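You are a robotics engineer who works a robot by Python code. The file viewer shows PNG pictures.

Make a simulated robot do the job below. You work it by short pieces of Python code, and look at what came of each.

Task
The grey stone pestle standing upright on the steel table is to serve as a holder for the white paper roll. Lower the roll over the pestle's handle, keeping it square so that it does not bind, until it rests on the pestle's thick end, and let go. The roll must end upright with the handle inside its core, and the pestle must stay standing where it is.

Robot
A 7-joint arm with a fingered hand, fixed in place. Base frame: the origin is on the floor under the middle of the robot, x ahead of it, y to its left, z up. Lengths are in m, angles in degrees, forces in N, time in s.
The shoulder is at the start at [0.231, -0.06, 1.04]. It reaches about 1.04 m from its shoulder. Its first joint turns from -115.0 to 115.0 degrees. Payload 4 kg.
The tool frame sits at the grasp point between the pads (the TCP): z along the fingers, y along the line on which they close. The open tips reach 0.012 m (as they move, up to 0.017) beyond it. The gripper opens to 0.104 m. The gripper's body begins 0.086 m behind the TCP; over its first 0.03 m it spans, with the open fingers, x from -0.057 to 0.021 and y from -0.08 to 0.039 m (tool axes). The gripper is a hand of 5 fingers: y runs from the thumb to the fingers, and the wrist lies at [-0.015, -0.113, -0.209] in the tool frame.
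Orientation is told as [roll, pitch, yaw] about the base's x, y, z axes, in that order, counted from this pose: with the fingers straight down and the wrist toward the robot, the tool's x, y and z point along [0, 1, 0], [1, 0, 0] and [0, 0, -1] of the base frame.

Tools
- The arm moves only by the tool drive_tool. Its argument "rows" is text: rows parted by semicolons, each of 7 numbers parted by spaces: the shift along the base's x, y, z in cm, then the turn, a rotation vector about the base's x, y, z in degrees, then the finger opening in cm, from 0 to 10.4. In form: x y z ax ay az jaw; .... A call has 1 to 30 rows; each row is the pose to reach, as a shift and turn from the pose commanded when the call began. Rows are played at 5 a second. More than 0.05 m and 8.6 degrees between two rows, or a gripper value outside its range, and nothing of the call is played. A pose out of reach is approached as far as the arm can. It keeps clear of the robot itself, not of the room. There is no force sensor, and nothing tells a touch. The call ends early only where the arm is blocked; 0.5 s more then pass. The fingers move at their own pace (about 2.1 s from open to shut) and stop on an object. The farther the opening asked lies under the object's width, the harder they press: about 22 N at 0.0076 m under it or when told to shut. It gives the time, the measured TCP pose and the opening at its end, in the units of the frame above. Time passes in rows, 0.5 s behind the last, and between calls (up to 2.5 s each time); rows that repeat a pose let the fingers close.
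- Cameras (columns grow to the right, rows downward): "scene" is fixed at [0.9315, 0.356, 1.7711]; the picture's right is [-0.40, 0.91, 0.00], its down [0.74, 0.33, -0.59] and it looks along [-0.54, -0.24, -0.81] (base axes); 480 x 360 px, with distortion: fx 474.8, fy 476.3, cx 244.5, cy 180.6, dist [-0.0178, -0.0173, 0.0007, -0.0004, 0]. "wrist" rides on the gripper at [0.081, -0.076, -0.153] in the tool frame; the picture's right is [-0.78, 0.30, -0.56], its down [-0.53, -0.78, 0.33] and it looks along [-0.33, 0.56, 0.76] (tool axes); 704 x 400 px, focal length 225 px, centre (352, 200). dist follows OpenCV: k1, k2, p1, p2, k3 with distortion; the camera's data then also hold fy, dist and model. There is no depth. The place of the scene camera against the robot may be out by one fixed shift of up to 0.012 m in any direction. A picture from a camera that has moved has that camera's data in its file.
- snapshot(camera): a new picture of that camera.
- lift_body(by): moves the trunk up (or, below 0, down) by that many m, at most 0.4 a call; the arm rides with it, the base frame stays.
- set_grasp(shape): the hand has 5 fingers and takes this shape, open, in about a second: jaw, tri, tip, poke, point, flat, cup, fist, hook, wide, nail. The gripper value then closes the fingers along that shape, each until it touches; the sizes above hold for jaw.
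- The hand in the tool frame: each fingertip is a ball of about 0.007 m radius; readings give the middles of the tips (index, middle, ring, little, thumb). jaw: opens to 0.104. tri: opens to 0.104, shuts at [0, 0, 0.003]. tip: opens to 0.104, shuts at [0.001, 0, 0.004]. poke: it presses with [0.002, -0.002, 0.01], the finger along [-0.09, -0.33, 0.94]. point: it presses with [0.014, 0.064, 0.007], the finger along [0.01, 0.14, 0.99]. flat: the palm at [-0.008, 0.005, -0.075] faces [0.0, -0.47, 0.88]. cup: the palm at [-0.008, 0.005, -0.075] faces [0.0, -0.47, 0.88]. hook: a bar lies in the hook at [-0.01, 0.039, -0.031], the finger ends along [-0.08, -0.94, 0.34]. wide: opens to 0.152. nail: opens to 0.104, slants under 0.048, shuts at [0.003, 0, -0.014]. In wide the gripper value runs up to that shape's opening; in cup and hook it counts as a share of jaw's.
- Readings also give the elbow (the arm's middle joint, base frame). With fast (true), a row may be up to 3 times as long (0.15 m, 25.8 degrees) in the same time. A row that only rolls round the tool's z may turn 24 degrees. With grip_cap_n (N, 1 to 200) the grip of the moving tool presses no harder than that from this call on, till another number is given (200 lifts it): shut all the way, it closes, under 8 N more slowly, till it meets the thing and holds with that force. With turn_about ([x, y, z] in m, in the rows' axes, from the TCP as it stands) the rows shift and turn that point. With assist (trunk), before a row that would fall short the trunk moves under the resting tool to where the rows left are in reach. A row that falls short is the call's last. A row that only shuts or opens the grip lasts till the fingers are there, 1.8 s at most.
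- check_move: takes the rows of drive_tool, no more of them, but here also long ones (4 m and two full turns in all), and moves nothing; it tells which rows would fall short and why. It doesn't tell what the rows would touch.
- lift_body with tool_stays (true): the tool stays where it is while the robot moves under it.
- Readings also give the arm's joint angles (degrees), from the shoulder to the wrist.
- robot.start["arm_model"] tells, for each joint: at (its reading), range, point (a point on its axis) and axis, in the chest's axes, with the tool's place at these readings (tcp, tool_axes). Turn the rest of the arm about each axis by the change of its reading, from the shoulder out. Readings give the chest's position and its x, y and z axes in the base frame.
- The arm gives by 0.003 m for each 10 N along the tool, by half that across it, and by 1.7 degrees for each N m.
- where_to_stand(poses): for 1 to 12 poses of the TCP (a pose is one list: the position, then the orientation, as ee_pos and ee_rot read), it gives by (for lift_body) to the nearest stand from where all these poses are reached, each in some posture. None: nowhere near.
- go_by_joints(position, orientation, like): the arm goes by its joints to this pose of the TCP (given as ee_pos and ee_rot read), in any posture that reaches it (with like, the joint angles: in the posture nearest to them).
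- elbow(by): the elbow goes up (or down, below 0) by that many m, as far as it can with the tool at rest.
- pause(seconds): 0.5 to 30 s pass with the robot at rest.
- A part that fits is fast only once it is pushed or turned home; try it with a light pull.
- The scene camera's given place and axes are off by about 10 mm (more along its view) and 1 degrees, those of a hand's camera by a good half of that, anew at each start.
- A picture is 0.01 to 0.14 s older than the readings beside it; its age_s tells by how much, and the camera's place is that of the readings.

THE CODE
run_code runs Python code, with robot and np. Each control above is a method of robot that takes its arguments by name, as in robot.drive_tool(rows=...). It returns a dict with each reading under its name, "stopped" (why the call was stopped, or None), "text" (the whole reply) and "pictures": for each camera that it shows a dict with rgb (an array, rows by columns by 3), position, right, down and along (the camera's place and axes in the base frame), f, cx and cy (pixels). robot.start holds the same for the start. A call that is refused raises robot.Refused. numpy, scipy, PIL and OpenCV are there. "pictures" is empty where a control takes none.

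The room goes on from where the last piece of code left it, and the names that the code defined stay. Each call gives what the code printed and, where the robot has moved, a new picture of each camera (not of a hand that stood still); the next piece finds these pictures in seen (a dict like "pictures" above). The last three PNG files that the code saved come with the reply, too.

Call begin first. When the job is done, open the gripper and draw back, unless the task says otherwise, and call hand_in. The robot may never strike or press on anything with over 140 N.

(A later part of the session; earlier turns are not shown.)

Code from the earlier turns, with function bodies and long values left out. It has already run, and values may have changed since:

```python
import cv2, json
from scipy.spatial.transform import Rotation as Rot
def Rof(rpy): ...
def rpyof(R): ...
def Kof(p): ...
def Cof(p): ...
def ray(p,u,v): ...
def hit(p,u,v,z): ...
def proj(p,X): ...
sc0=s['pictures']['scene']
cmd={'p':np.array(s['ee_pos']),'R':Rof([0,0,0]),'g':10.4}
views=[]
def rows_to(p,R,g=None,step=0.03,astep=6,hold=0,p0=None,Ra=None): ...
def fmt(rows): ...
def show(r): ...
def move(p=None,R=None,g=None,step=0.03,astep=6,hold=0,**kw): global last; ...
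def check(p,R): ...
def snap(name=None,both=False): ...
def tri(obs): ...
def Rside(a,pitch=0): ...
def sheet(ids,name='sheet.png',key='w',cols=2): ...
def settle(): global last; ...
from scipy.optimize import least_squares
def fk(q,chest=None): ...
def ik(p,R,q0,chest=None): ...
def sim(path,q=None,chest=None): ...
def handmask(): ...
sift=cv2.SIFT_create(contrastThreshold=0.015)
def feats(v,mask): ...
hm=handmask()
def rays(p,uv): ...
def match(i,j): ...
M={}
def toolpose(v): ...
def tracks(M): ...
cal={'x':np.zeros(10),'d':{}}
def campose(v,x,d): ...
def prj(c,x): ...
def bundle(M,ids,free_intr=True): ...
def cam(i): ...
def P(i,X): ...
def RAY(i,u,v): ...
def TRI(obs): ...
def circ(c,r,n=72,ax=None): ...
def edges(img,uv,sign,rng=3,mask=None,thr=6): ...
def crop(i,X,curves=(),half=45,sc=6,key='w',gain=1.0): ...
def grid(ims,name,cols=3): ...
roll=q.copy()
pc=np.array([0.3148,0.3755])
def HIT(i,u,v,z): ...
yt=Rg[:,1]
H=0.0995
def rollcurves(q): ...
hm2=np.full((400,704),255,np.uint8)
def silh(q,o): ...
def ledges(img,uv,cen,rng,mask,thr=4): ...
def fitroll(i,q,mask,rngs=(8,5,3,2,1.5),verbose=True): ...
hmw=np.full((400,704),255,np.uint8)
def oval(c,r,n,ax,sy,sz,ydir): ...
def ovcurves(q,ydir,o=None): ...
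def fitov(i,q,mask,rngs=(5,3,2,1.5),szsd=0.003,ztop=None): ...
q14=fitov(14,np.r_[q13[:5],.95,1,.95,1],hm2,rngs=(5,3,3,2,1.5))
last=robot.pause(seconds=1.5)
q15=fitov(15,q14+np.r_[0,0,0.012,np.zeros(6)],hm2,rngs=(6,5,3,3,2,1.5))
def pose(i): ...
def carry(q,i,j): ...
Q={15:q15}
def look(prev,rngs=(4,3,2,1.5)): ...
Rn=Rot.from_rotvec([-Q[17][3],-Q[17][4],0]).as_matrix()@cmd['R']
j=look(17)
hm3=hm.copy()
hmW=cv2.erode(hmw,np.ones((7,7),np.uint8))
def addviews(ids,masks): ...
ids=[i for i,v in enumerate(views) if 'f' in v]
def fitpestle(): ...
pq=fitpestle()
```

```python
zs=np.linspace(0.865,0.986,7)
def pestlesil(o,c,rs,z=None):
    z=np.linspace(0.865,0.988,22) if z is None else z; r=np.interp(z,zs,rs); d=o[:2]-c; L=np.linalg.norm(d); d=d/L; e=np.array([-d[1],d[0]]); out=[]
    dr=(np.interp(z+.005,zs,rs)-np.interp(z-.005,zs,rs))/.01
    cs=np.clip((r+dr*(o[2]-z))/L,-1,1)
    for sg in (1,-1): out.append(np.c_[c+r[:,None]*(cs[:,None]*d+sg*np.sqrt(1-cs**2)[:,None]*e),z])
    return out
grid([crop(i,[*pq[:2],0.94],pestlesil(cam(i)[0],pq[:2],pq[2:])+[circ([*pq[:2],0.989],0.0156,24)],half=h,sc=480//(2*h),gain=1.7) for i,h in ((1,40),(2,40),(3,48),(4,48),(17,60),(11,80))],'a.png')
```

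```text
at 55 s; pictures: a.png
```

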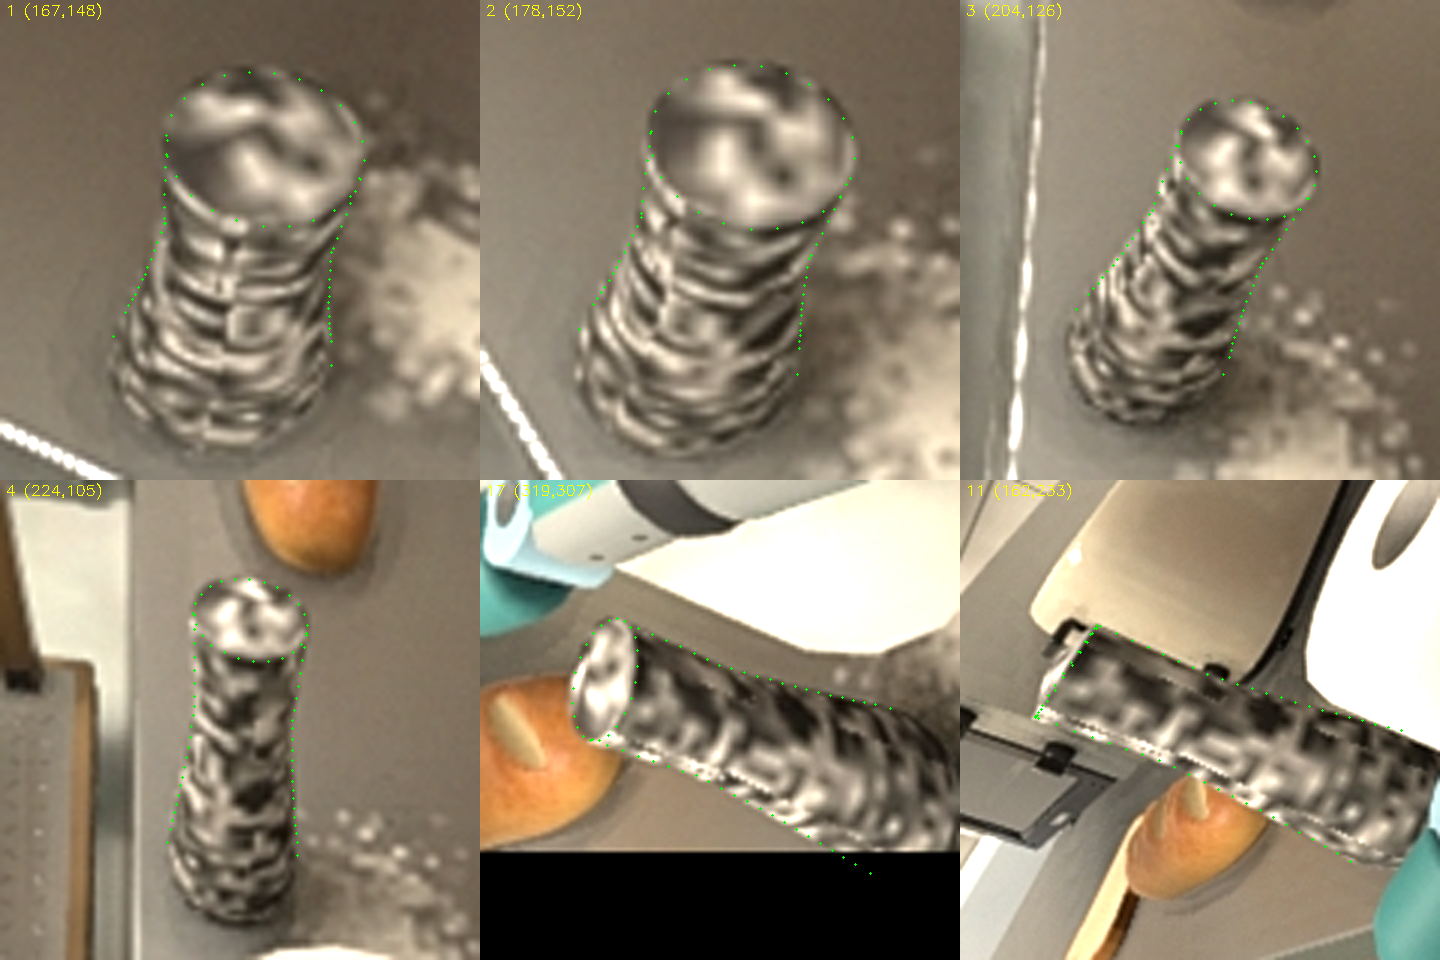

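```python
pc=np.array([0.3155,0.3754])
for i in (10,11,12): fitroll(i,np.r_[roll[:3],0,0],hmw,rngs=(3,2,1.5))
Q[18]=fitov(18,Q[18],hm2,rngs=(2,1.5))
def localize(j):
    # camera pose of view j against the mapped room points
    import io,contextlib
    addviews([j],[hm3]); ids=[i for i,v in enumerate(views) if 'f' in v]
    with contextlib.redirect_stdout(io.StringIO()): bundle(M,ids)
    print('d',(cal['d'][j][:3]*1000).round(2),np.degrees(cal['d'][j][3:]).round(2),'x',(cal['x'][:3]*1000).round(1))
def correct(j,zbot,gain_rot=1.0,step=0.008):
    q=Q[j]; a=ovcurves(q,yt)[1]; bot=q[:3]-a*H; p,R=pose(j)
    dR=Rot.from_rotvec(-gain_rot*np.r_[q[3],q[4],0]).as_matrix()
    newp=np.r_[pc,zbot]-dR@(bot-p)
    print('shift',((newp-p)*1000).round(1))
    return move(cmd['p']+newp-p,dR@cmd['R'],step=step,astep=.5)
r=correct(18,1.018); j=look(18); localize(j); Q[j]=fitov(j,Q[j],hm2,rngs=(2,1.5))
grid([crop(j,Q[j][:3]-[0,0,.07],ovcurves(Q[j],yt,cam(j)[0])[0]+pestlesil(cam(j)[0],pc,pq[2:]),half=130,sc=4)],'a.png',1)
```

```text
10 top [0.4491 0.3956 0.9399] bot [0.4488 0.3958 0.8404] tilt [0.1  0.15] | tool top [-0.0289 -0.0004  0.0237] bot [-0.1284 -0.0002  0.024 ] [58, 41, 13, 2, 15] 0.2
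11 top [0.449  0.3957 0.94  ] bot [0.449  0.3963 0.8405] tilt [0.37 0.01] | tool top [ 0.0222 -0.0005  0.0237] bot [-0.0772  0.0003  0.0239] [96, 48, 17, 4, 3] 0.17
12 top [0.449  0.3957 0.94  ] bot [0.4492 0.3962 0.8405] tilt [ 0.3  -0.08] | tool top [ 0.0216 -0.0005 -0.0014] bot [-0.0779  0.0003 -0.0014] [95, 48, 14, 3, 2] 0.18
18 top [0.3832 0.3876 1.1202] bot [0.3843 0.3874 1.0207] tilt [-0.12 -0.6 ] sc [0.957 1.    0.961 0.981] | tool top [ 0.0191 -0.0005  0.0079] bot [-0.0802 -0.      0.0011] [87, 48, 14, 6, 14] 0.17
shift [-68.  -12.2  -2.8]
t 57.3 pos [0.3231, 0.3738, 1.0965] rot [94.1, 0.2, 69.8] w 0.0971 J [-22.7, 25.2, 26.5, 139.3, 101.4, 78.5, -72.5] elb [0.4208, 0.042, 1.4083] chest [0.232, 0.0005, 1.0393] stop None
view 19
19 top [0.3168 0.3752 1.1169] bot [0.3167 0.3753 1.0174] tilt [0.03 0.07] sc [0.957 1.    0.958 0.979] | tool top [ 0.019  -0.0006  0.008 ] bot [-0.0802 -0.0001  0.001 ] [93, 48, 14, 6, 14] 0.19
d [-0.88 -0.06 -0.44] [ 0.02 -0.03 -0.03] x [-1.5  5.6 -0.6]
19 top [0.3158 0.3753 1.1164] bot [0.3157 0.3753 1.0169] tilt [0.04 0.06] sc [0.956 1.    0.958 0.979] | tool top [ 0.019  -0.0005  0.0082] bot [-0.0803 -0.      0.0012] [93, 48, 14, 5, 14] 0.17
at 58 s; pictures: scene, wrist, a.png
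```

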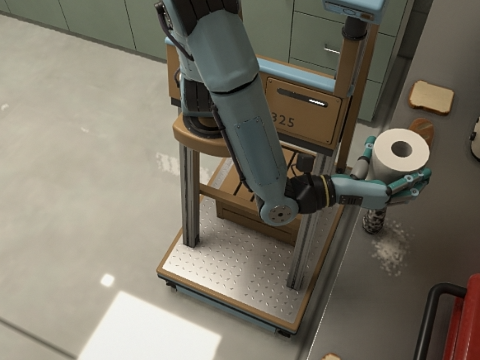

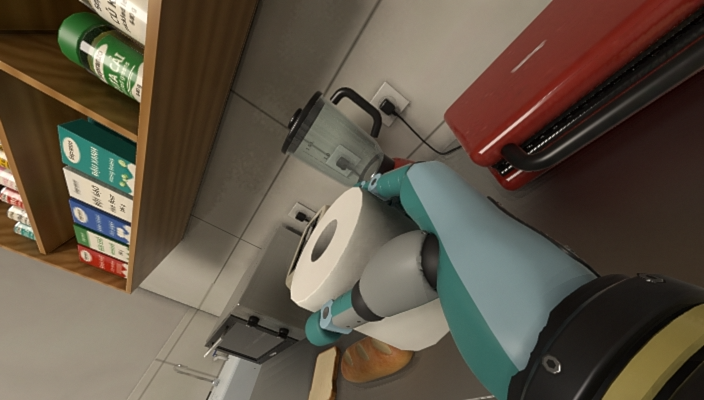

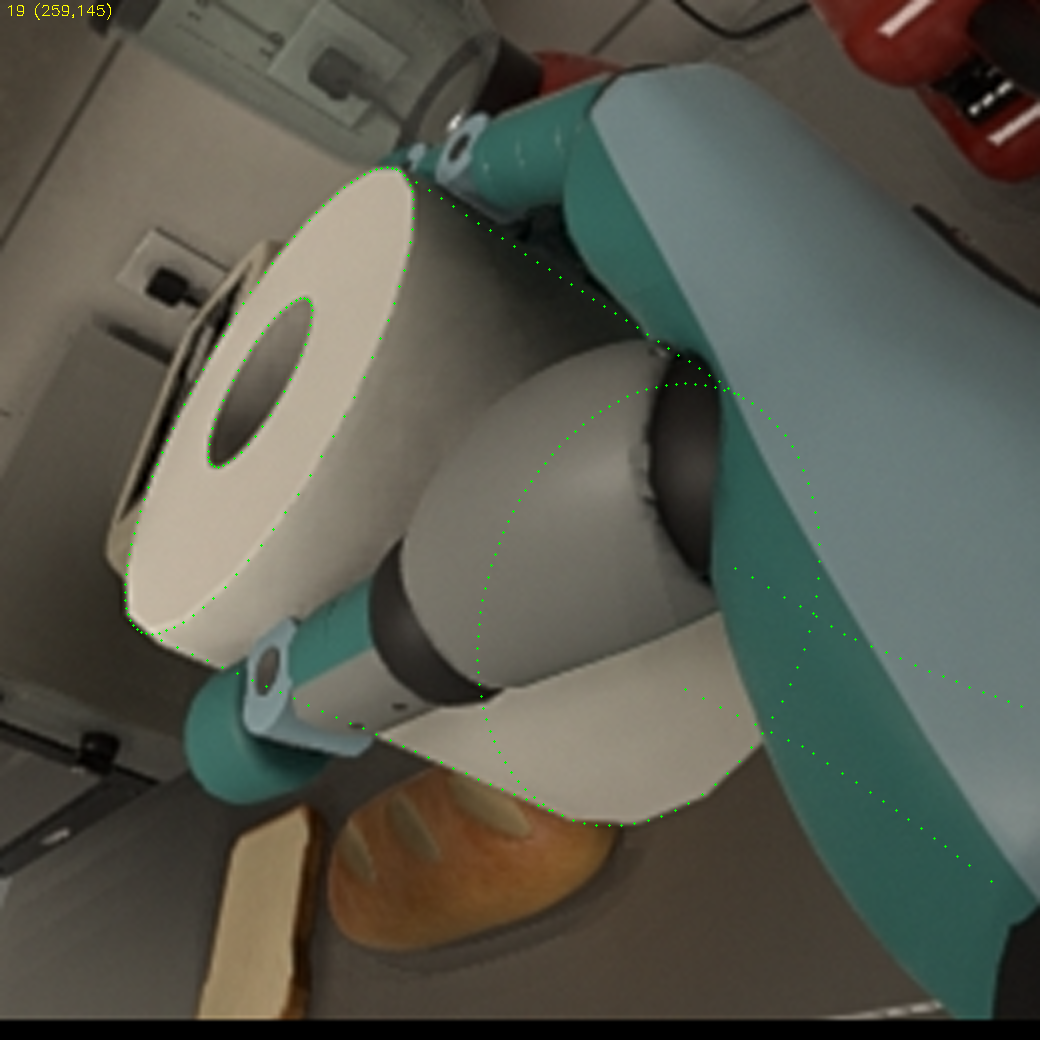

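```python
g=cv2.cvtColor(sc0['rgb'],cv2.COLOR_RGB2GRAY); g=cv2.resize(g,None,fx=2,fy=2,interpolation=cv2.INTER_CUBIC)
k,d=sift.detectAndCompute(g,None); suv=(np.array([x.pt for x in k])+.25)/2-.5; sd=np.sqrt(d/d.sum(1,keepdims=True)).astype(np.float32)
T=tracks(M); XX=[];DD=[];ID=[]
cams={i:cam(i) for i,v in enumerate(views) if 'f' in v}
for n,t in enumerate(T):
    A=np.zeros((3,3));b=np.zeros(3);rs=[]
    for i,a in t:
        nn=(views[i]['f'][0][a]-[352+cal['x'][8],200+cal['x'][9]])/(225+cal['x'][6]); r_=cams[i][1]@np.r_[nn,1];r_/=np.linalg.norm(r_);rs.append(r_);Mx=np.eye(3)-np.outer(r_,r_);A+=Mx;b+=Mx@cams[i][0]
    rs=np.array(rs)
    if (rs@rs.T).min()>np.cos(np.radians(5)): continue
    X=np.linalg.solve(A,b)
    if max(np.linalg.norm(prj(((X-cams[i][0])@cams[i][1])[None],cal['x'])[0]-views[i]['f'][0][a]) for i,a in t)>0.8: continue
    for i,a in t: XX.append(X);DD.append(views[i]['f'][1][a])
XX=np.array(XX);DD=np.array(DD); pu=proj(sc0,XX); front=(XX-sc0['position'])@sc0['along']>0.2
pr=[]
for u,dd in zip(suv,sd):
    c=np.where((np.linalg.norm(pu-u,axis=1)<20)&front)[0]
    if len(c):
        e=np.linalg.norm(DD[c]-dd,axis=1)
        if e.min()<0.4: pr.append((XX[c[e.argmin()]],u))
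PX=np.array([a for a,b in pr]);PU=np.array([b for a,b in pr]);print(len(pr))
def scam(x):
    C=Cof(sc0)@Rot.from_rotvec(x[3:]).as_matrix(); return dict(sc0,position=sc0['position']+x[:3],right=C[:,0],down=C[:,1],along=C[:,2],cx=sc0['cx']-.5,cy=sc0['cy']-.5)
x=np.zeros(6)
rc=[circ(roll[:3],roll[3],72),circ(roll[:3],roll[4],36)]
for fs in (5,2,1,.5,.5):
    E=[edges(sc0['rgb'],proj(scam(x),c),sg,rng=2) for c,sg in zip(rc,(-1,1))] if fs<2 else []
    def f(x):
        S=scam(x);o=list((proj(S,PX)-PU-.1).ravel())
        for c,e in zip(rc,E):
            uv=proj(S,c);o+=[(uv[k]-a)@n for k,a,n in e]
        return np.array(o)
    o=least_squares(f,x,loss='cauchy',f_scale=fs,x_scale=.01);x=o.x
e=np.linalg.norm(proj(scam(x),PX)-PU,axis=1);print((x[:3]*1000).round(1),np.degrees(x[3:]).round(2),(e<1).sum(),np.median(e[e<1]))
SC=scam(x)
def scenecheck(j):
    q=Q[j];cs=ovcurves(q,pose(j)[1][:,1])[0][:2];img=views[j]['s']['rgb'];d=np.zeros(2)
    for it in range(3):
        E=[edges(img,proj(SC,c+np.r_[d,0]),sg,rng=2.5) for c,sg in zip(cs,(-1,1))]
        def f(d):
            o=[]
            for c,e in zip(cs,E):
                uv=proj(SC,c+np.r_[d,0]);o+=[(uv[k]-a)@n for k,a,n in e]
            return np.array(o)
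        d=least_squares(f,d,loss='soft_l1',f_scale=.3,x_scale=.001).x
    print(j,'scene minus wrist, mm',(d*1000).round(1),'top by scene',(q[:2]+d).round(4))
Q[14]=fitov(14,q14,hm2,rngs=(2,1.5))
for j in (15,16,17,18,19):
    Q[j]=fitov(j,Q[j],hm2,rngs=(1.5,))
for j in (14,15,16,17,18,19): scenecheck(j)
def scrop(j,curves,box=(345,120,440,250),sc=7,gain=1.3):
    x0,y0,x1,y1=box; img=(sc0 if j is None else views[j]['s'])['rgb']
    im=np.clip(cv2.resize(img[y0:y1,x0:x1],None,fx=sc,fy=sc,interpolation=cv2.INTER_CUBIC)*gain,0,255).astype(np.uint8)
    for cu in curves:
        for q in (proj(SC,cu)-[x0,y0]+.5)*sc-.5: cv2.circle(im,(int(round(q[0])),int(round(q[1]))),1,(0,255,0),-1)
    return im
ps=pestlesil(SC['position'],pc,pq[2:])+[circ([*pc,0.989],0.0158,24)]
grid([scrop(None,ps),scrop(19,ps+ovcurves(Q[19],yt)[0])],'a.png',2)
```

```text
92
[  0.9 -12.1  13.3] [-0.47 -0.62 -0.06] 70 0.2542928680328571
14 top [0.4427 0.3985 0.9393] bot [0.442  0.3985 0.8398] tilt [-0.04  0.37] sc [0.959 1.    0.963 0.995] | tool top [0.0207 0.0004 0.0066] bot [-0.0788  0.0002  0.0072] [96, 48, 15, 4, 14] 0.19
15 top [0.4414 0.3986 0.95  ] bot [0.4432 0.3972 0.8505] tilt [-0.84 -1.04] sc [0.962 1.    0.959 0.992] | tool top [ 0.02   -0.0001  0.0069] bot [-0.0795 -0.0007  0.0046] [94, 48, 14, 4, 15] 0.15
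16 top [0.4405 0.3991 1.0197] bot [0.4462 0.3973 0.9204] tilt [-1.06 -3.27] sc [0.957 1.    0.954 0.984] | tool top [ 0.0192 -0.0002  0.008 ] bot [-0.0801  0.0002  0.0021] [95, 48, 14, 5, 13] 0.15
17 top [0.4397 0.3997 1.1194] bot [0.4454 0.3977 1.0201] tilt [-1.12 -3.33] sc [0.961 1.    0.961 0.982] | tool top [ 0.019  -0.0001  0.0085] bot [-0.0803  0.0003  0.0024] [95, 48, 14, 6, 14] 0.16
18 top [0.3832 0.3877 1.1201] bot [0.3842 0.3875 1.0207] tilt [-0.12 -0.57] sc [0.957 1.    0.96  0.982] | tool top [ 0.019  -0.0004  0.0081] bot [-0.0802 -0.      0.0014] [88, 48, 14, 6, 14] 0.18
19 top [0.3158 0.3753 1.1164] bot [0.3157 0.3753 1.0169] tilt [0.04 0.08] sc [0.956 1.    0.958 0.978] | tool top [ 0.019  -0.0005  0.0082] bot [-0.0803 -0.0001  0.0012] [93, 48, 14, 6, 14] 0.19
14 scene minus wrist, mm [ 0.7 -1.5] top by scene [0.4434 0.397 ]
15 scene minus wrist, mm [ 1.2 -1.8] top by scene [0.4426 0.3969]
16 scene minus wrist, mm [ 0.9 -1.6] top by scene [0.4414 0.3975]
17 scene minus wrist, mm [ 0.6 -1.7] top by scene [0.4403 0.398 ]
18 scene minus wrist, mm [ 0.3 -1.6] top by scene [0.3835 0.3862]
19 scene minus wrist, mm [ 0.1 -1.8] top by scene [0.3159 0.3735]
at 58 s; pictures: a.png
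```

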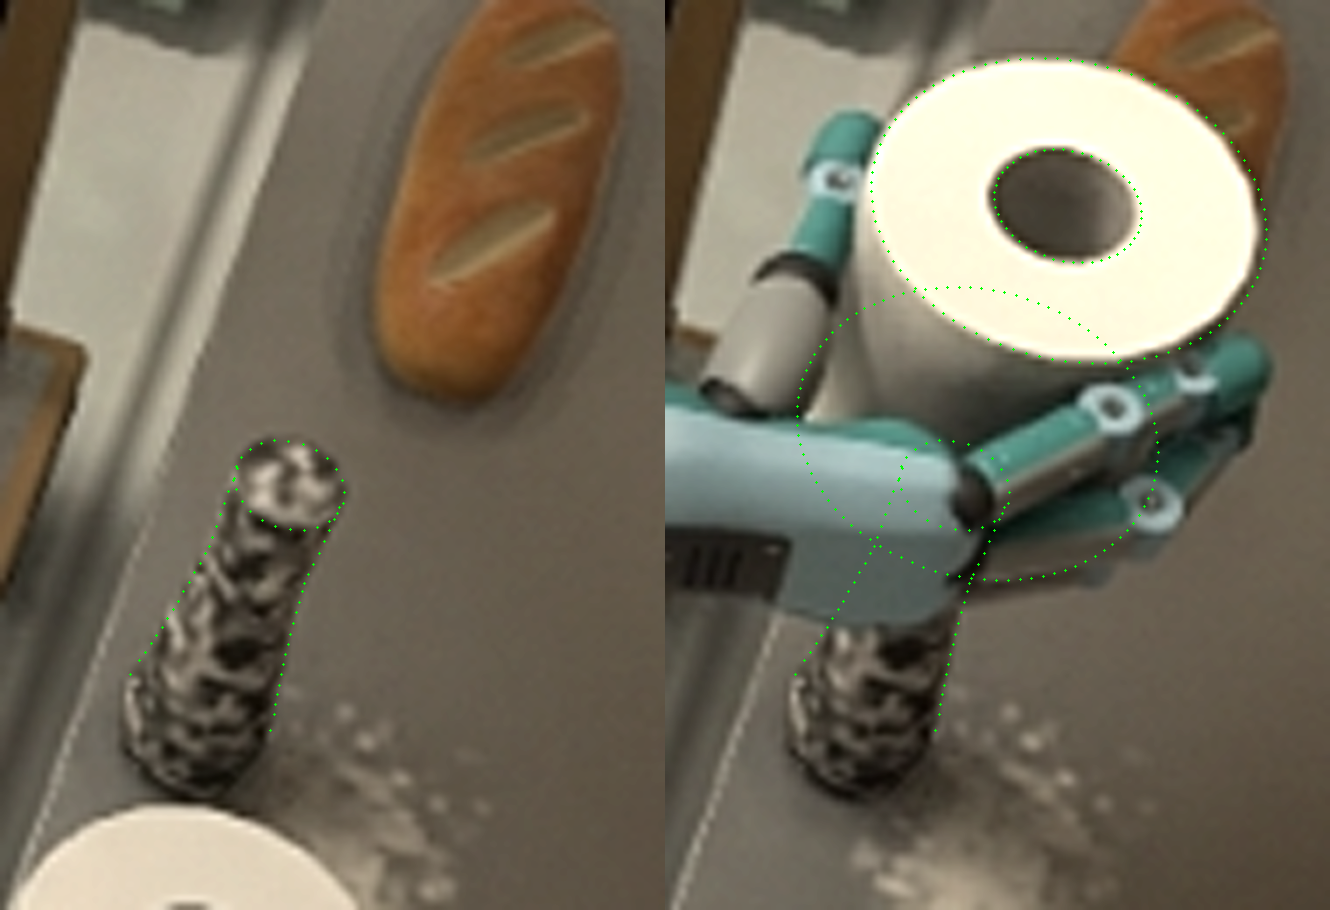

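```python
bias=np.array([0.0015,-0.0016,0.001])
def correct(j,zbot,gain_rot=1.0,step=0.002):
    q=Q[j]; a=ovcurves(q,yt)[1]; bot=q[:3]-a*H+bias; p,R=pose(j)
    dR=Rot.from_rotvec(-gain_rot*np.r_[q[3],q[4],0]).as_matrix()
    newp=np.r_[pc,zbot]-dR@(bot-p)
    print('shift',((newp-p)*1000).round(1))
    return move(cmd['p']+newp-p,dR@cmd['R'],step=step,astep=.5)
def step_look(j):
    j=look(j,rngs=(3,2)); localize(j); Q[j]=fitov(j,Q[j],hm2,rngs=(2,1.5)); scenecheck(j)
    a=ovcurves(Q[j],yt)[1]; b=Q[j][:3]-a*H+bias; print('bottom off axis mm',((b[:2]-pc)*1000).round(1),'z',b[2].round(4)); return j
r=correct(19,0.999,0); j=step_look(19)
grid([scrop(19,ps,box=(345,130,440,250),sc=6),scrop(j,ps,box=(345,130,440,250),sc=6)],'a.png',2)
```

```text
shift [ -1.7   1.7 -18.9]
t 60.3 pos [0.3206, 0.3752, 1.0788] rot [94.1, 0.4, 69.9] w 0.097 J [-24.3, 28.3, 25.0, 139.4, 101.5, 78.7, -75.7] elb [0.436, 0.0518, 1.3955] chest [0.2306, 0.0008, 1.0396] stop None
view 20
20 top [0.3143 0.3768 1.0975] bot [0.3145 0.3766 0.998 ] tilt [-0.07 -0.12] sc [0.959 1.    0.959 0.985] | tool top [ 0.0188 -0.0005  0.0084] bot [-0.0804  0.0001  0.001 ] [91, 48, 14, 8, 14] 0.16
d [ 0.22 -0.12  0.35] [ 0.05 -0.04 -0.04] x [-1.4  5.6 -0.7]
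20 top [0.3146 0.3766 1.0979] bot [0.3148 0.3766 0.9984] tilt [-0.01 -0.16] sc [0.958 1.    0.96  0.985] | tool top [ 0.0188 -0.0005  0.0083] bot [-0.0804  0.0001  0.001 ] [92, 48, 14, 6, 14] 0.12
20 scene minus wrist, mm [ 0.1 -1.9] top by scene [0.3147 0.3747]
bottom off axis mm [ 0.8 -0.4] z 0.9994
at 61 s; pictures: scene, wrist, a.png
```

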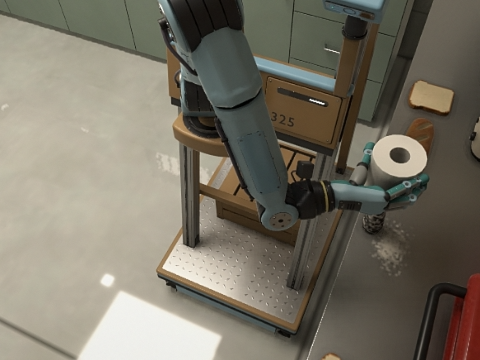

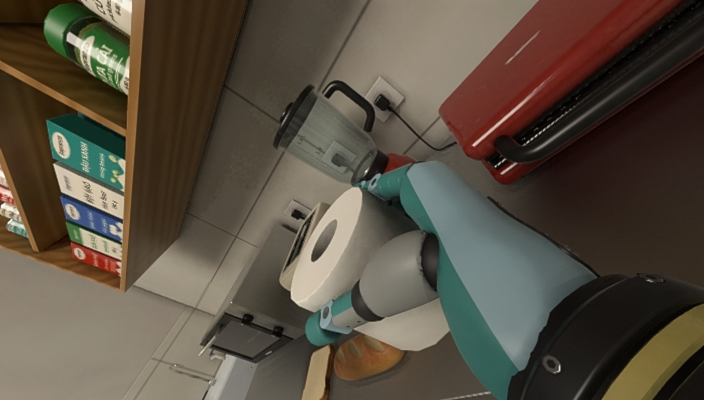

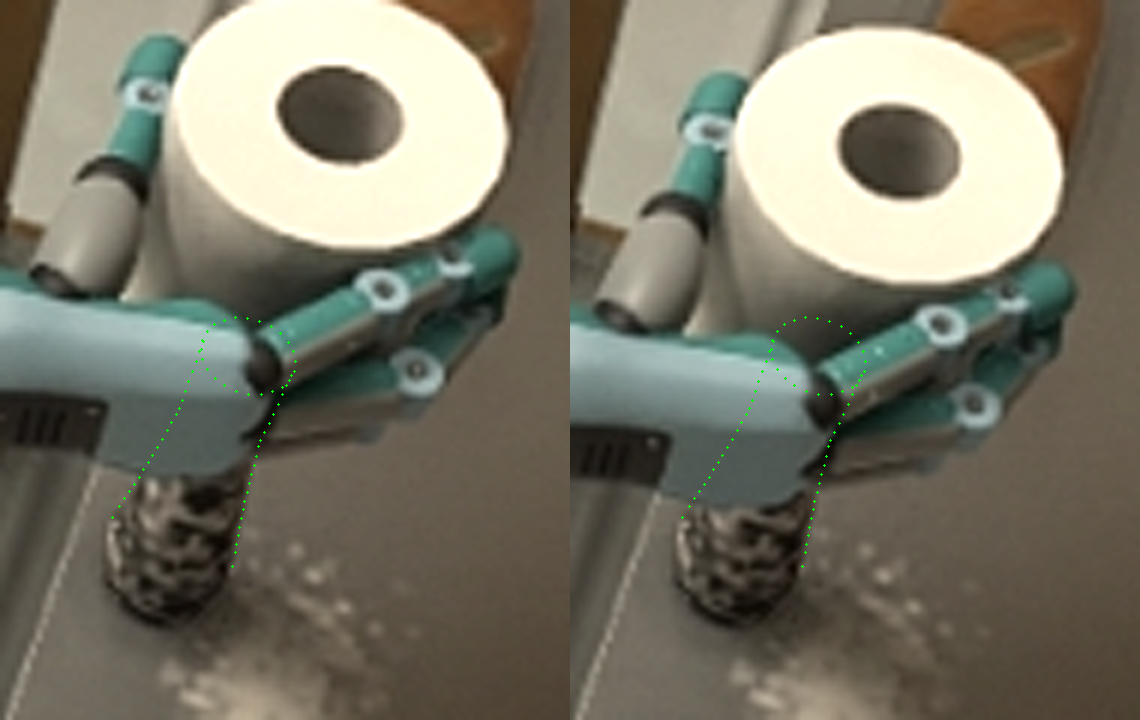

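```python
r=correct(20,0.983,0,step=0.0012); j=step_look(20)
grid([scrop(20,ps,box=(345,130,440,250),sc=6),scrop(j,ps,box=(345,130,440,250),sc=6)],'a.png',2)
```

```text
shift [ -0.8   0.4 -16.4]
t 63.9 pos [0.319, 0.3763, 1.0627] rot [94.1, 0.4, 69.9] w 0.097 J [-24.8, 31.0, 24.7, 139.5, 101.6, 78.4, -78.6] elb [0.4493, 0.0624, 1.3863] chest [0.2305, 0.0008, 1.0396] stop None
view 21
21 top [0.3132 0.378  1.082 ] bot [0.3135 0.3779 0.9825] tilt [-0.06 -0.15] sc [0.957 1.    0.957 0.985] | tool top [ 0.0189 -0.0006  0.0083] bot [-0.0804  0.      0.0008] [95, 48, 14, 7, 14] 0.13
d [-0.14 -0.59 -0.24] [ 0.03 -0.06 -0.03] x [-1.5  5.6 -0.6]
21 top [0.313  0.3774 1.0817] bot [0.3133 0.3774 0.9822] tilt [-0.03 -0.19] sc [0.957 1.    0.957 0.985] | tool top [ 0.0188 -0.0006  0.0083] bot [-0.0804  0.      0.0009] [95, 48, 14, 5, 14] 0.14
21 scene minus wrist, mm [ 0.6 -2.1] top by scene [0.3137 0.3754]
bottom off axis mm [-0.7  0.4] z 0.9832
at 65 s; pictures: scene, wrist, a.png
```

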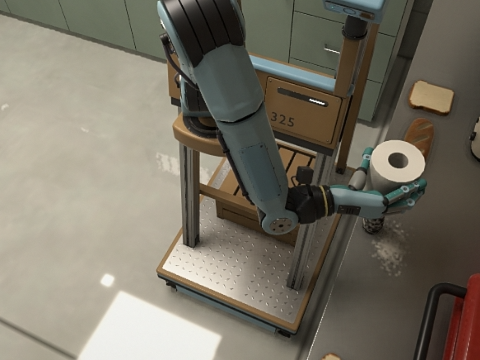

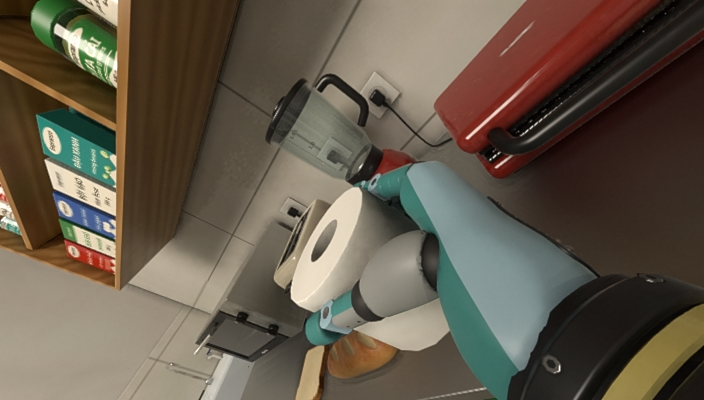

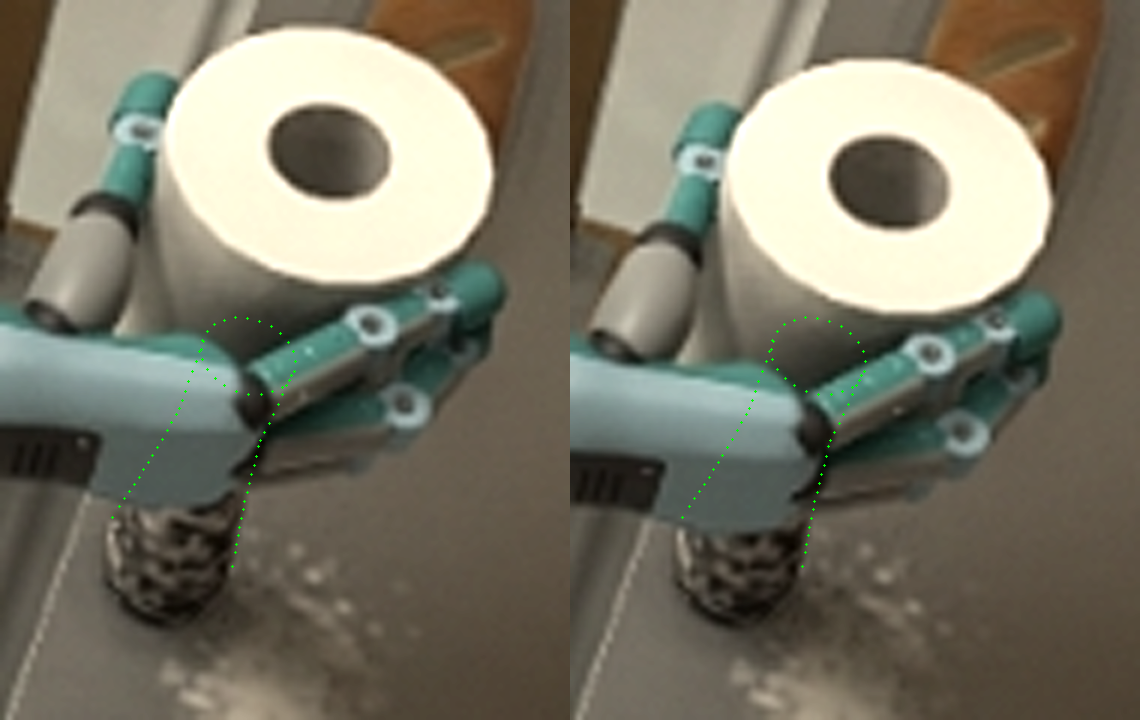

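```python
r=correct(j,0.952,0,step=0.002); j=step_look(j); j1=j
def inhand(j):
    p,R=pose(j);a=ovcurves(Q[j],yt)[1];return np.r_[R.T@(Q[j][:3]-p),R.T@(Q[j][:3]-a*H-p)]
if np.abs(inhand(j)-inhand(20)).max()<0.0012:
    r=correct(j,0.922,0,step=0.002); j=step_look(j)
grid([scrop(k,ps,box=(345,130,440,250),sc=6) for k in (j1,j)],'a.png',2)
```

```text
shift [  0.7  -0.4 -31.2]
t 68.1 pos [0.3204, 0.3748, 1.0324] rot [94.1, 0.4, 69.9] w 0.097 J [-25.4, 36.3, 23.7, 139.3, 101.0, 78.2, -83.5] elb [0.4783, 0.0748, 1.3595] chest [0.2306, 0.0009, 1.0396] stop None
view 22
22 top [0.3136 0.3771 1.0514] bot [0.3141 0.3771 0.952 ] tilt [-0.04 -0.29] sc [0.96  1.001 0.957 0.986] | tool top [ 0.0188 -0.0005  0.0083] bot [-0.0804  0.0002  0.0007] [95, 48, 14, 8, 14] 0.18
d [-0.17 -0.3  -0.6 ] [ 0.03 -0.03  0.  ] x [-1.6  5.5 -0.6]
22 top [0.3134 0.3769 1.0508] bot [0.3138 0.3768 0.9513] tilt [-0.01 -0.27] sc [0.96  1.    0.958 0.985] | tool top [ 0.0187 -0.0005  0.0084] bot [-0.0805  0.0001  0.0009] [95, 48, 14, 6, 14] 0.14
22 scene minus wrist, mm [ 0.6 -2.4] top by scene [0.314  0.3744]
bottom off axis mm [-0.2 -0.2] z 0.9523
shift [  0.2   0.2 -30.3]
t 72.2 pos [0.3216, 0.3759, 1.0013] rot [94.1, 0.4, 69.9] w 0.097 J [-26.0, 41.5, 22.8, 138.4, 100.3, 78.0, -87.7] elb [0.5029, 0.0882, 1.3346] chest [0.2306, 0.0009, 1.0396] stop None
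view 23
23 top [0.3147 0.3776 1.0208] bot [0.3149 0.3774 0.9213] tilt [-0.11 -0.08] sc [0.961 1.    0.957 0.985] | tool top [ 0.0187 -0.0005  0.0084] bot [-0.0805  0.0001  0.001 ] [95, 48, 14, 8, 14] 0.16
d [-0.18 -0.27 -0.24] [ 0.09 -0.05 -0.01] x [-1.5  5.5 -0.8]
23 top [0.3146 0.3773 1.0206] bot [0.3148 0.3772 0.9211] tilt [-0.02 -0.13] sc [0.961 1.    0.957 0.983] | tool top [ 0.0188 -0.0006  0.0083] bot [-0.0804  0.      0.001 ] [95, 48, 14, 7, 14] 0.16
23 scene minus wrist, mm [ 0.9 -2.3] top by scene [0.3155 0.375 ]
bottom off axis mm [0.8 0.2] z 0.9221
at 73 s; pictures: scene, wrist, a.png
```

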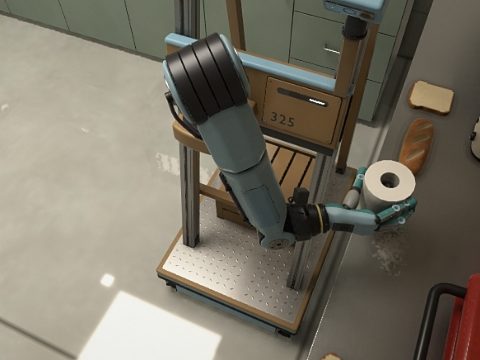

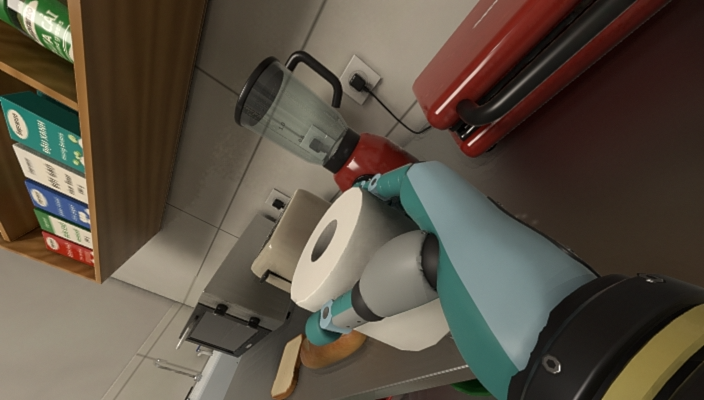

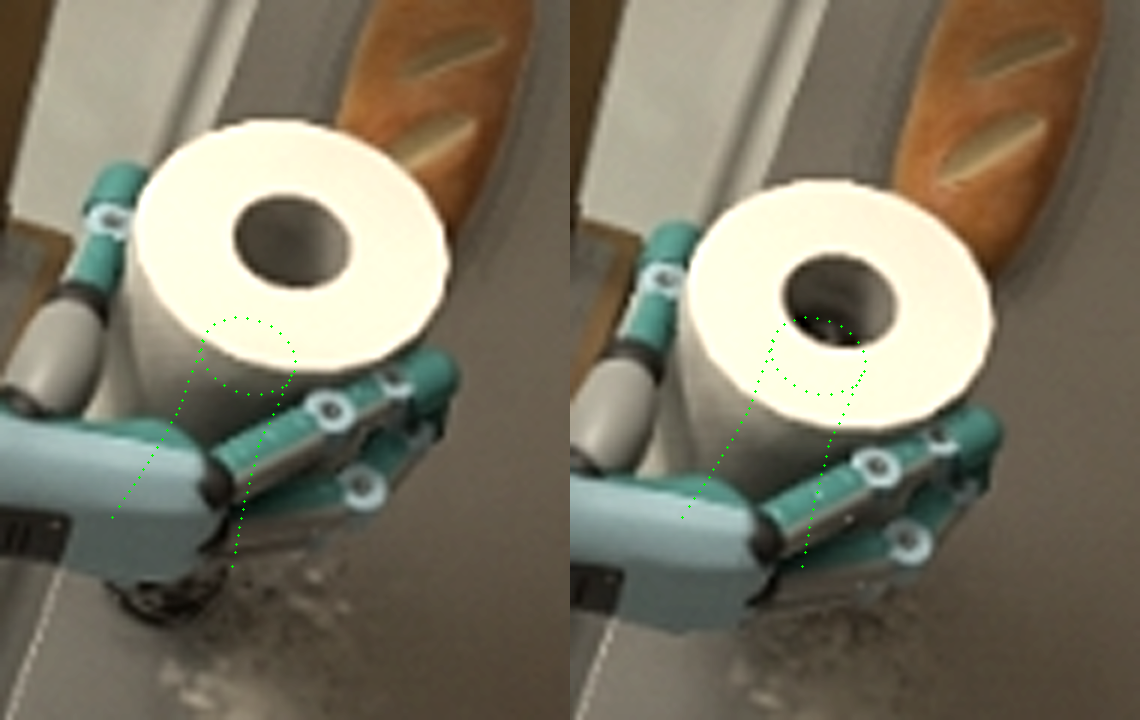

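```python
ref=inhand(23)
r=correct(j,0.906,0,step=0.0015); j=step_look(j); js=[j]
print('in-hand change mm',((inhand(j)-ref)*1000).round(1))
for n in range(3):
    if np.abs(inhand(j)-ref).max()>0.0008: break
    r=move(cmd['p']-[0,0,0.004],step=0.001); j=step_look(j); js.append(j)
    print('in-hand change mm',((inhand(j)-ref)*1000).round(1))
grid([scrop(k,ps[2:],box=(350,155,425,240),sc=6) for k in js],'a.png',2)
```

```text
shift [ -0.8  -0.2 -16.1]
t 75.3 pos [0.3206, 0.3765, 0.9849] rot [94.1, 0.3, 69.9] w 0.0971 J [-26.2, 44.1, 22.3, 137.9, 100.0, 78.0, -89.9] elb [0.5123, 0.0967, 1.3202] chest [0.2306, 0.0008, 1.0396] stop None
view 24
24 top [0.3058 0.3858 1.0013] bot [0.3058 0.3864 0.9018] tilt [0.33 0.01] sc [1.07 1.   1.11 1.09] | tool top [0.0146 0.0045 0.0178] bot [-0.0847  0.0055  0.0109] [30, 11, 10, 11, 14] 0.3
d [ 0.6  -0.81  0.09] [-0.01 -0.01 -0.01] x [-1.5  5.3 -1. ]
24 top [0.3064 0.3849 1.0016] bot [0.3069 0.3854 0.9021] tilt [ 0.26 -0.3 ] sc [1.072 1.    1.049 1.29 ] | tool top [0.0148 0.0044 0.0178] bot [-0.0844  0.0055  0.0105] [24, 13, 10, 9, 14] 0.25
24 scene minus wrist, mm [ 1.9 -5.6] top by scene [0.3083 0.3793]
bottom off axis mm [-7.1  8.4] z 0.9031
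in-hand change mm [-4.   5.   9.6 -4.   5.4  9.5]
at 76 s; pictures: scene, wrist, a.png
```

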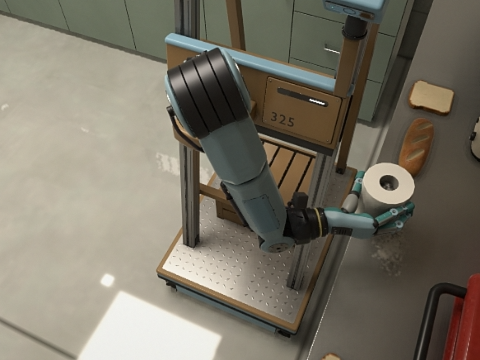

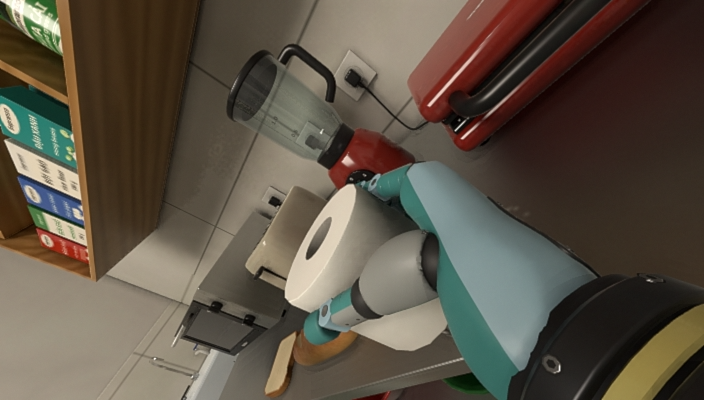

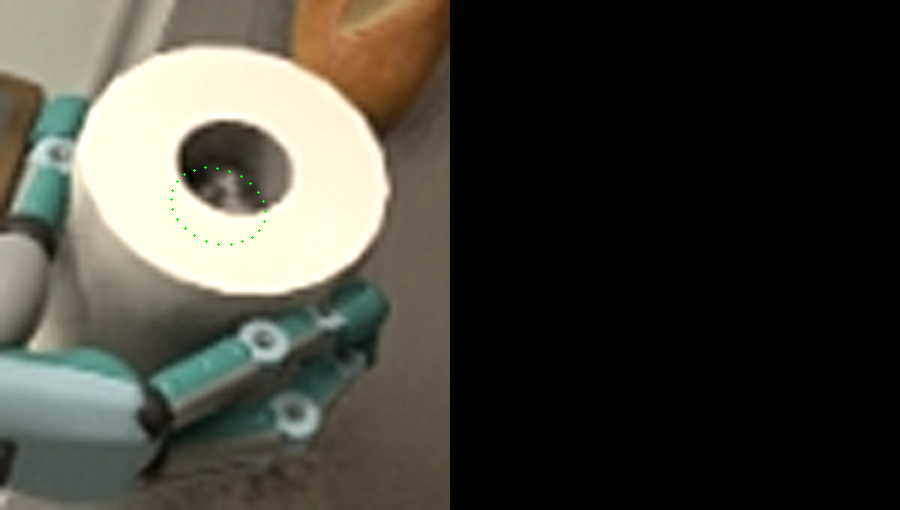

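```python
for dz in (0.005,0.008,0.011):
    q=carry(Q[23],23,24); q[2]+=dz
    q=fitov(24,q,hm2,rngs=(4,3,3,2,1.5))
    if dz==0.008: Q[24]=q
scenecheck(24); print(last['fingertips'])
grid([crop(k,Q[23][:3]-[0,0,.04+.016*(k-23)],ovcurves(Q[k],yt,cam(k)[0])[0],half=100,sc=4) for k in (23,24)],'a.png',2)
```

```text
24 top [0.3132 0.377  1.0096] bot [0.3141 0.3767 0.9101] tilt [-0.18 -0.52] sc [0.982 1.001 0.971 0.979] | tool top [ 0.0234 -0.0007  0.0094] bot [-0.0758 -0.0002  0.0014] [93, 48, 15, 11, 14] 0.19
24 top [0.3132 0.377  1.0096] bot [0.3141 0.3767 0.9101] tilt [-0.18 -0.51] sc [0.982 1.001 0.971 0.978] | tool top [ 0.0234 -0.0007  0.0093] bot [-0.0758 -0.0002  0.0014] [93, 48, 15, 11, 14] 0.19
24 top [0.3147 0.3744 1.0155] bot [0.3212 0.3716 0.9163] tilt [-1.67 -3.73] sc [0.956 1.001 1.133 1.219] | tool top [ 0.0295 -0.0026  0.0075] bot [-0.069  -0.0027 -0.0066] [15, 21, 13, 11, 15] 0.37
24 scene minus wrist, mm [ 0.5 -1.6] top by scene [0.3137 0.3754]
[[0.0062, 0.0551, 0.0036], [-0.0114, 0.0536, 0.0047], [-0.0267, 0.0534, -0.0005], [-0.0427, 0.0533, -0.0176], [0.0008, -0.0571, 0.0026]]
at 76 s; pictures: a.png
```

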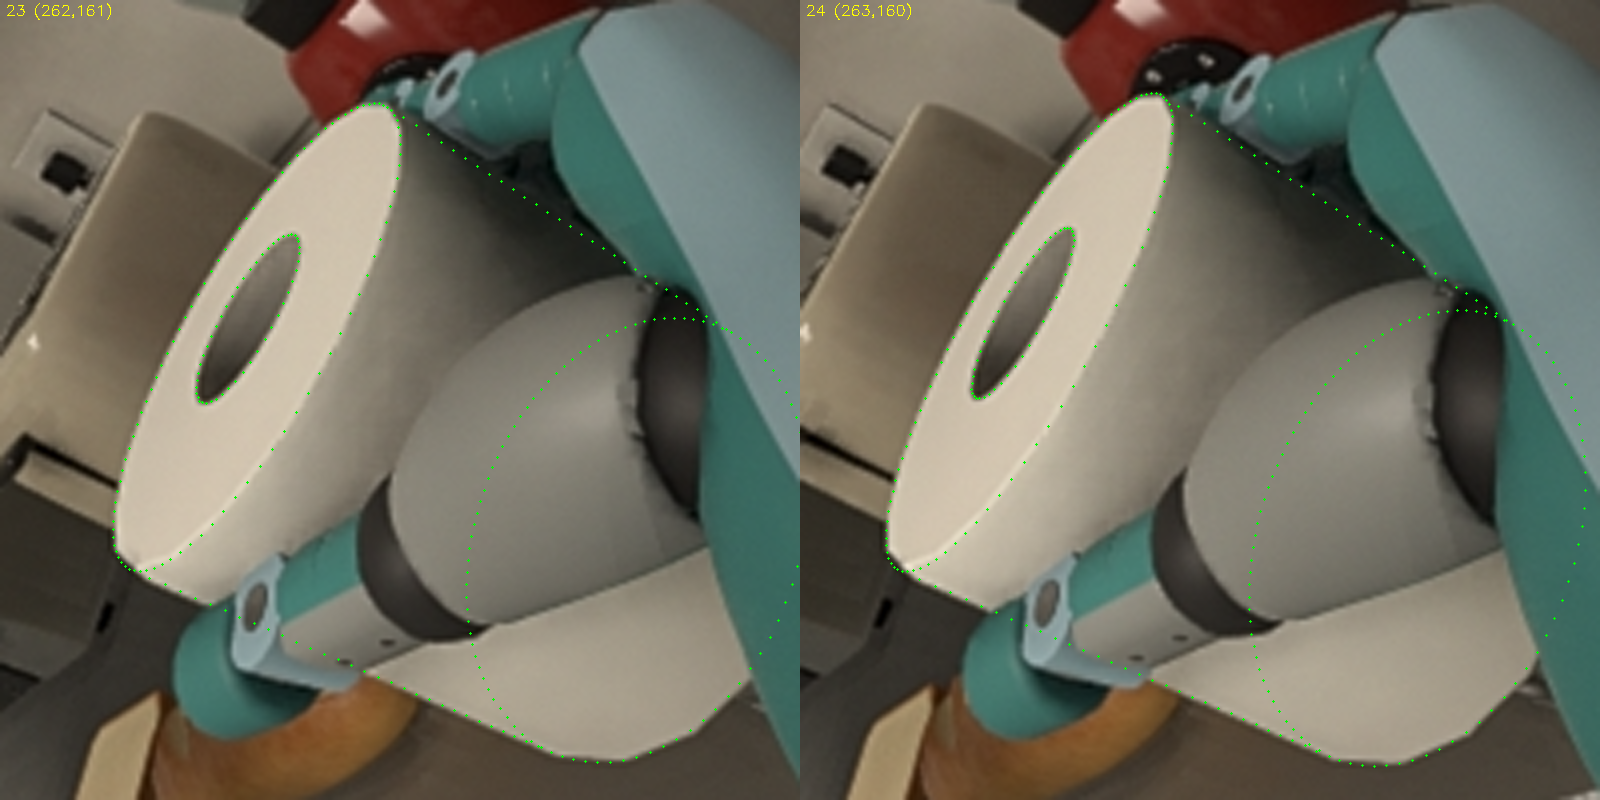

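```python
r=move(g=10.4,hold=2); r=move(g=11.8,hold=3); last=robot.pause(seconds=1.5); snap(); j=25
localize(25)
q=Q[24].copy(); q[5:]=1
Q[25]=fitov(25,q,hm2&hmw,rngs=(6,4,3,3,2,1.5)); scenecheck(25)
grid([crop(25,Q[25][:3]-[0,0,.04],ovcurves(Q[25],yt,cam(25)[0])[0],half=100,sc=4)],'a.png',1)
grid([scrop(k,ps[2:],box=(350,155,425,240),sc=8) for k in (24,25)],'b.png',2)
```

```text
t 77.3 pos [0.32, 0.3754, 0.9845] rot [94.1, 0.4, 69.9] w 0.1025 J [-26.3, 44.3, 22.3, 137.9, 100.1, 78.0, -90.0] elb [0.5124, 0.0953, 1.3185] chest [0.2306, 0.0009, 1.0396] stop None
t 78.9 pos [0.3199, 0.3754, 0.9846] rot [94.1, 0.4, 69.9] w 0.1178 J [-26.3, 44.3, 22.3, 137.9, 100.1, 78.0, -90.0] elb [0.5116, 0.0921, 1.3194] chest [0.2306, 0.0009, 1.0396] stop None
view 25
d [ 0.2  -0.58 -0.17] [ 0.05 -0.04 -0.02] x [-1.5  5.3 -1. ]
25 top [0.3185 0.3724 1.0127] bot [0.3234 0.3707 0.9133] tilt [-0.97 -2.77] sc [0.996 1.001 1.331 0.333] | tool top [ 0.0276 -0.0032  0.0027] bot [-0.0711 -0.0026 -0.0095] [24, 25, 14, 0, 6] 0.28
25 scene minus wrist, mm [1.2 3.1] top by scene [0.3197 0.3754]
at 80 s; pictures: scene, wrist, a.png, b.png
```

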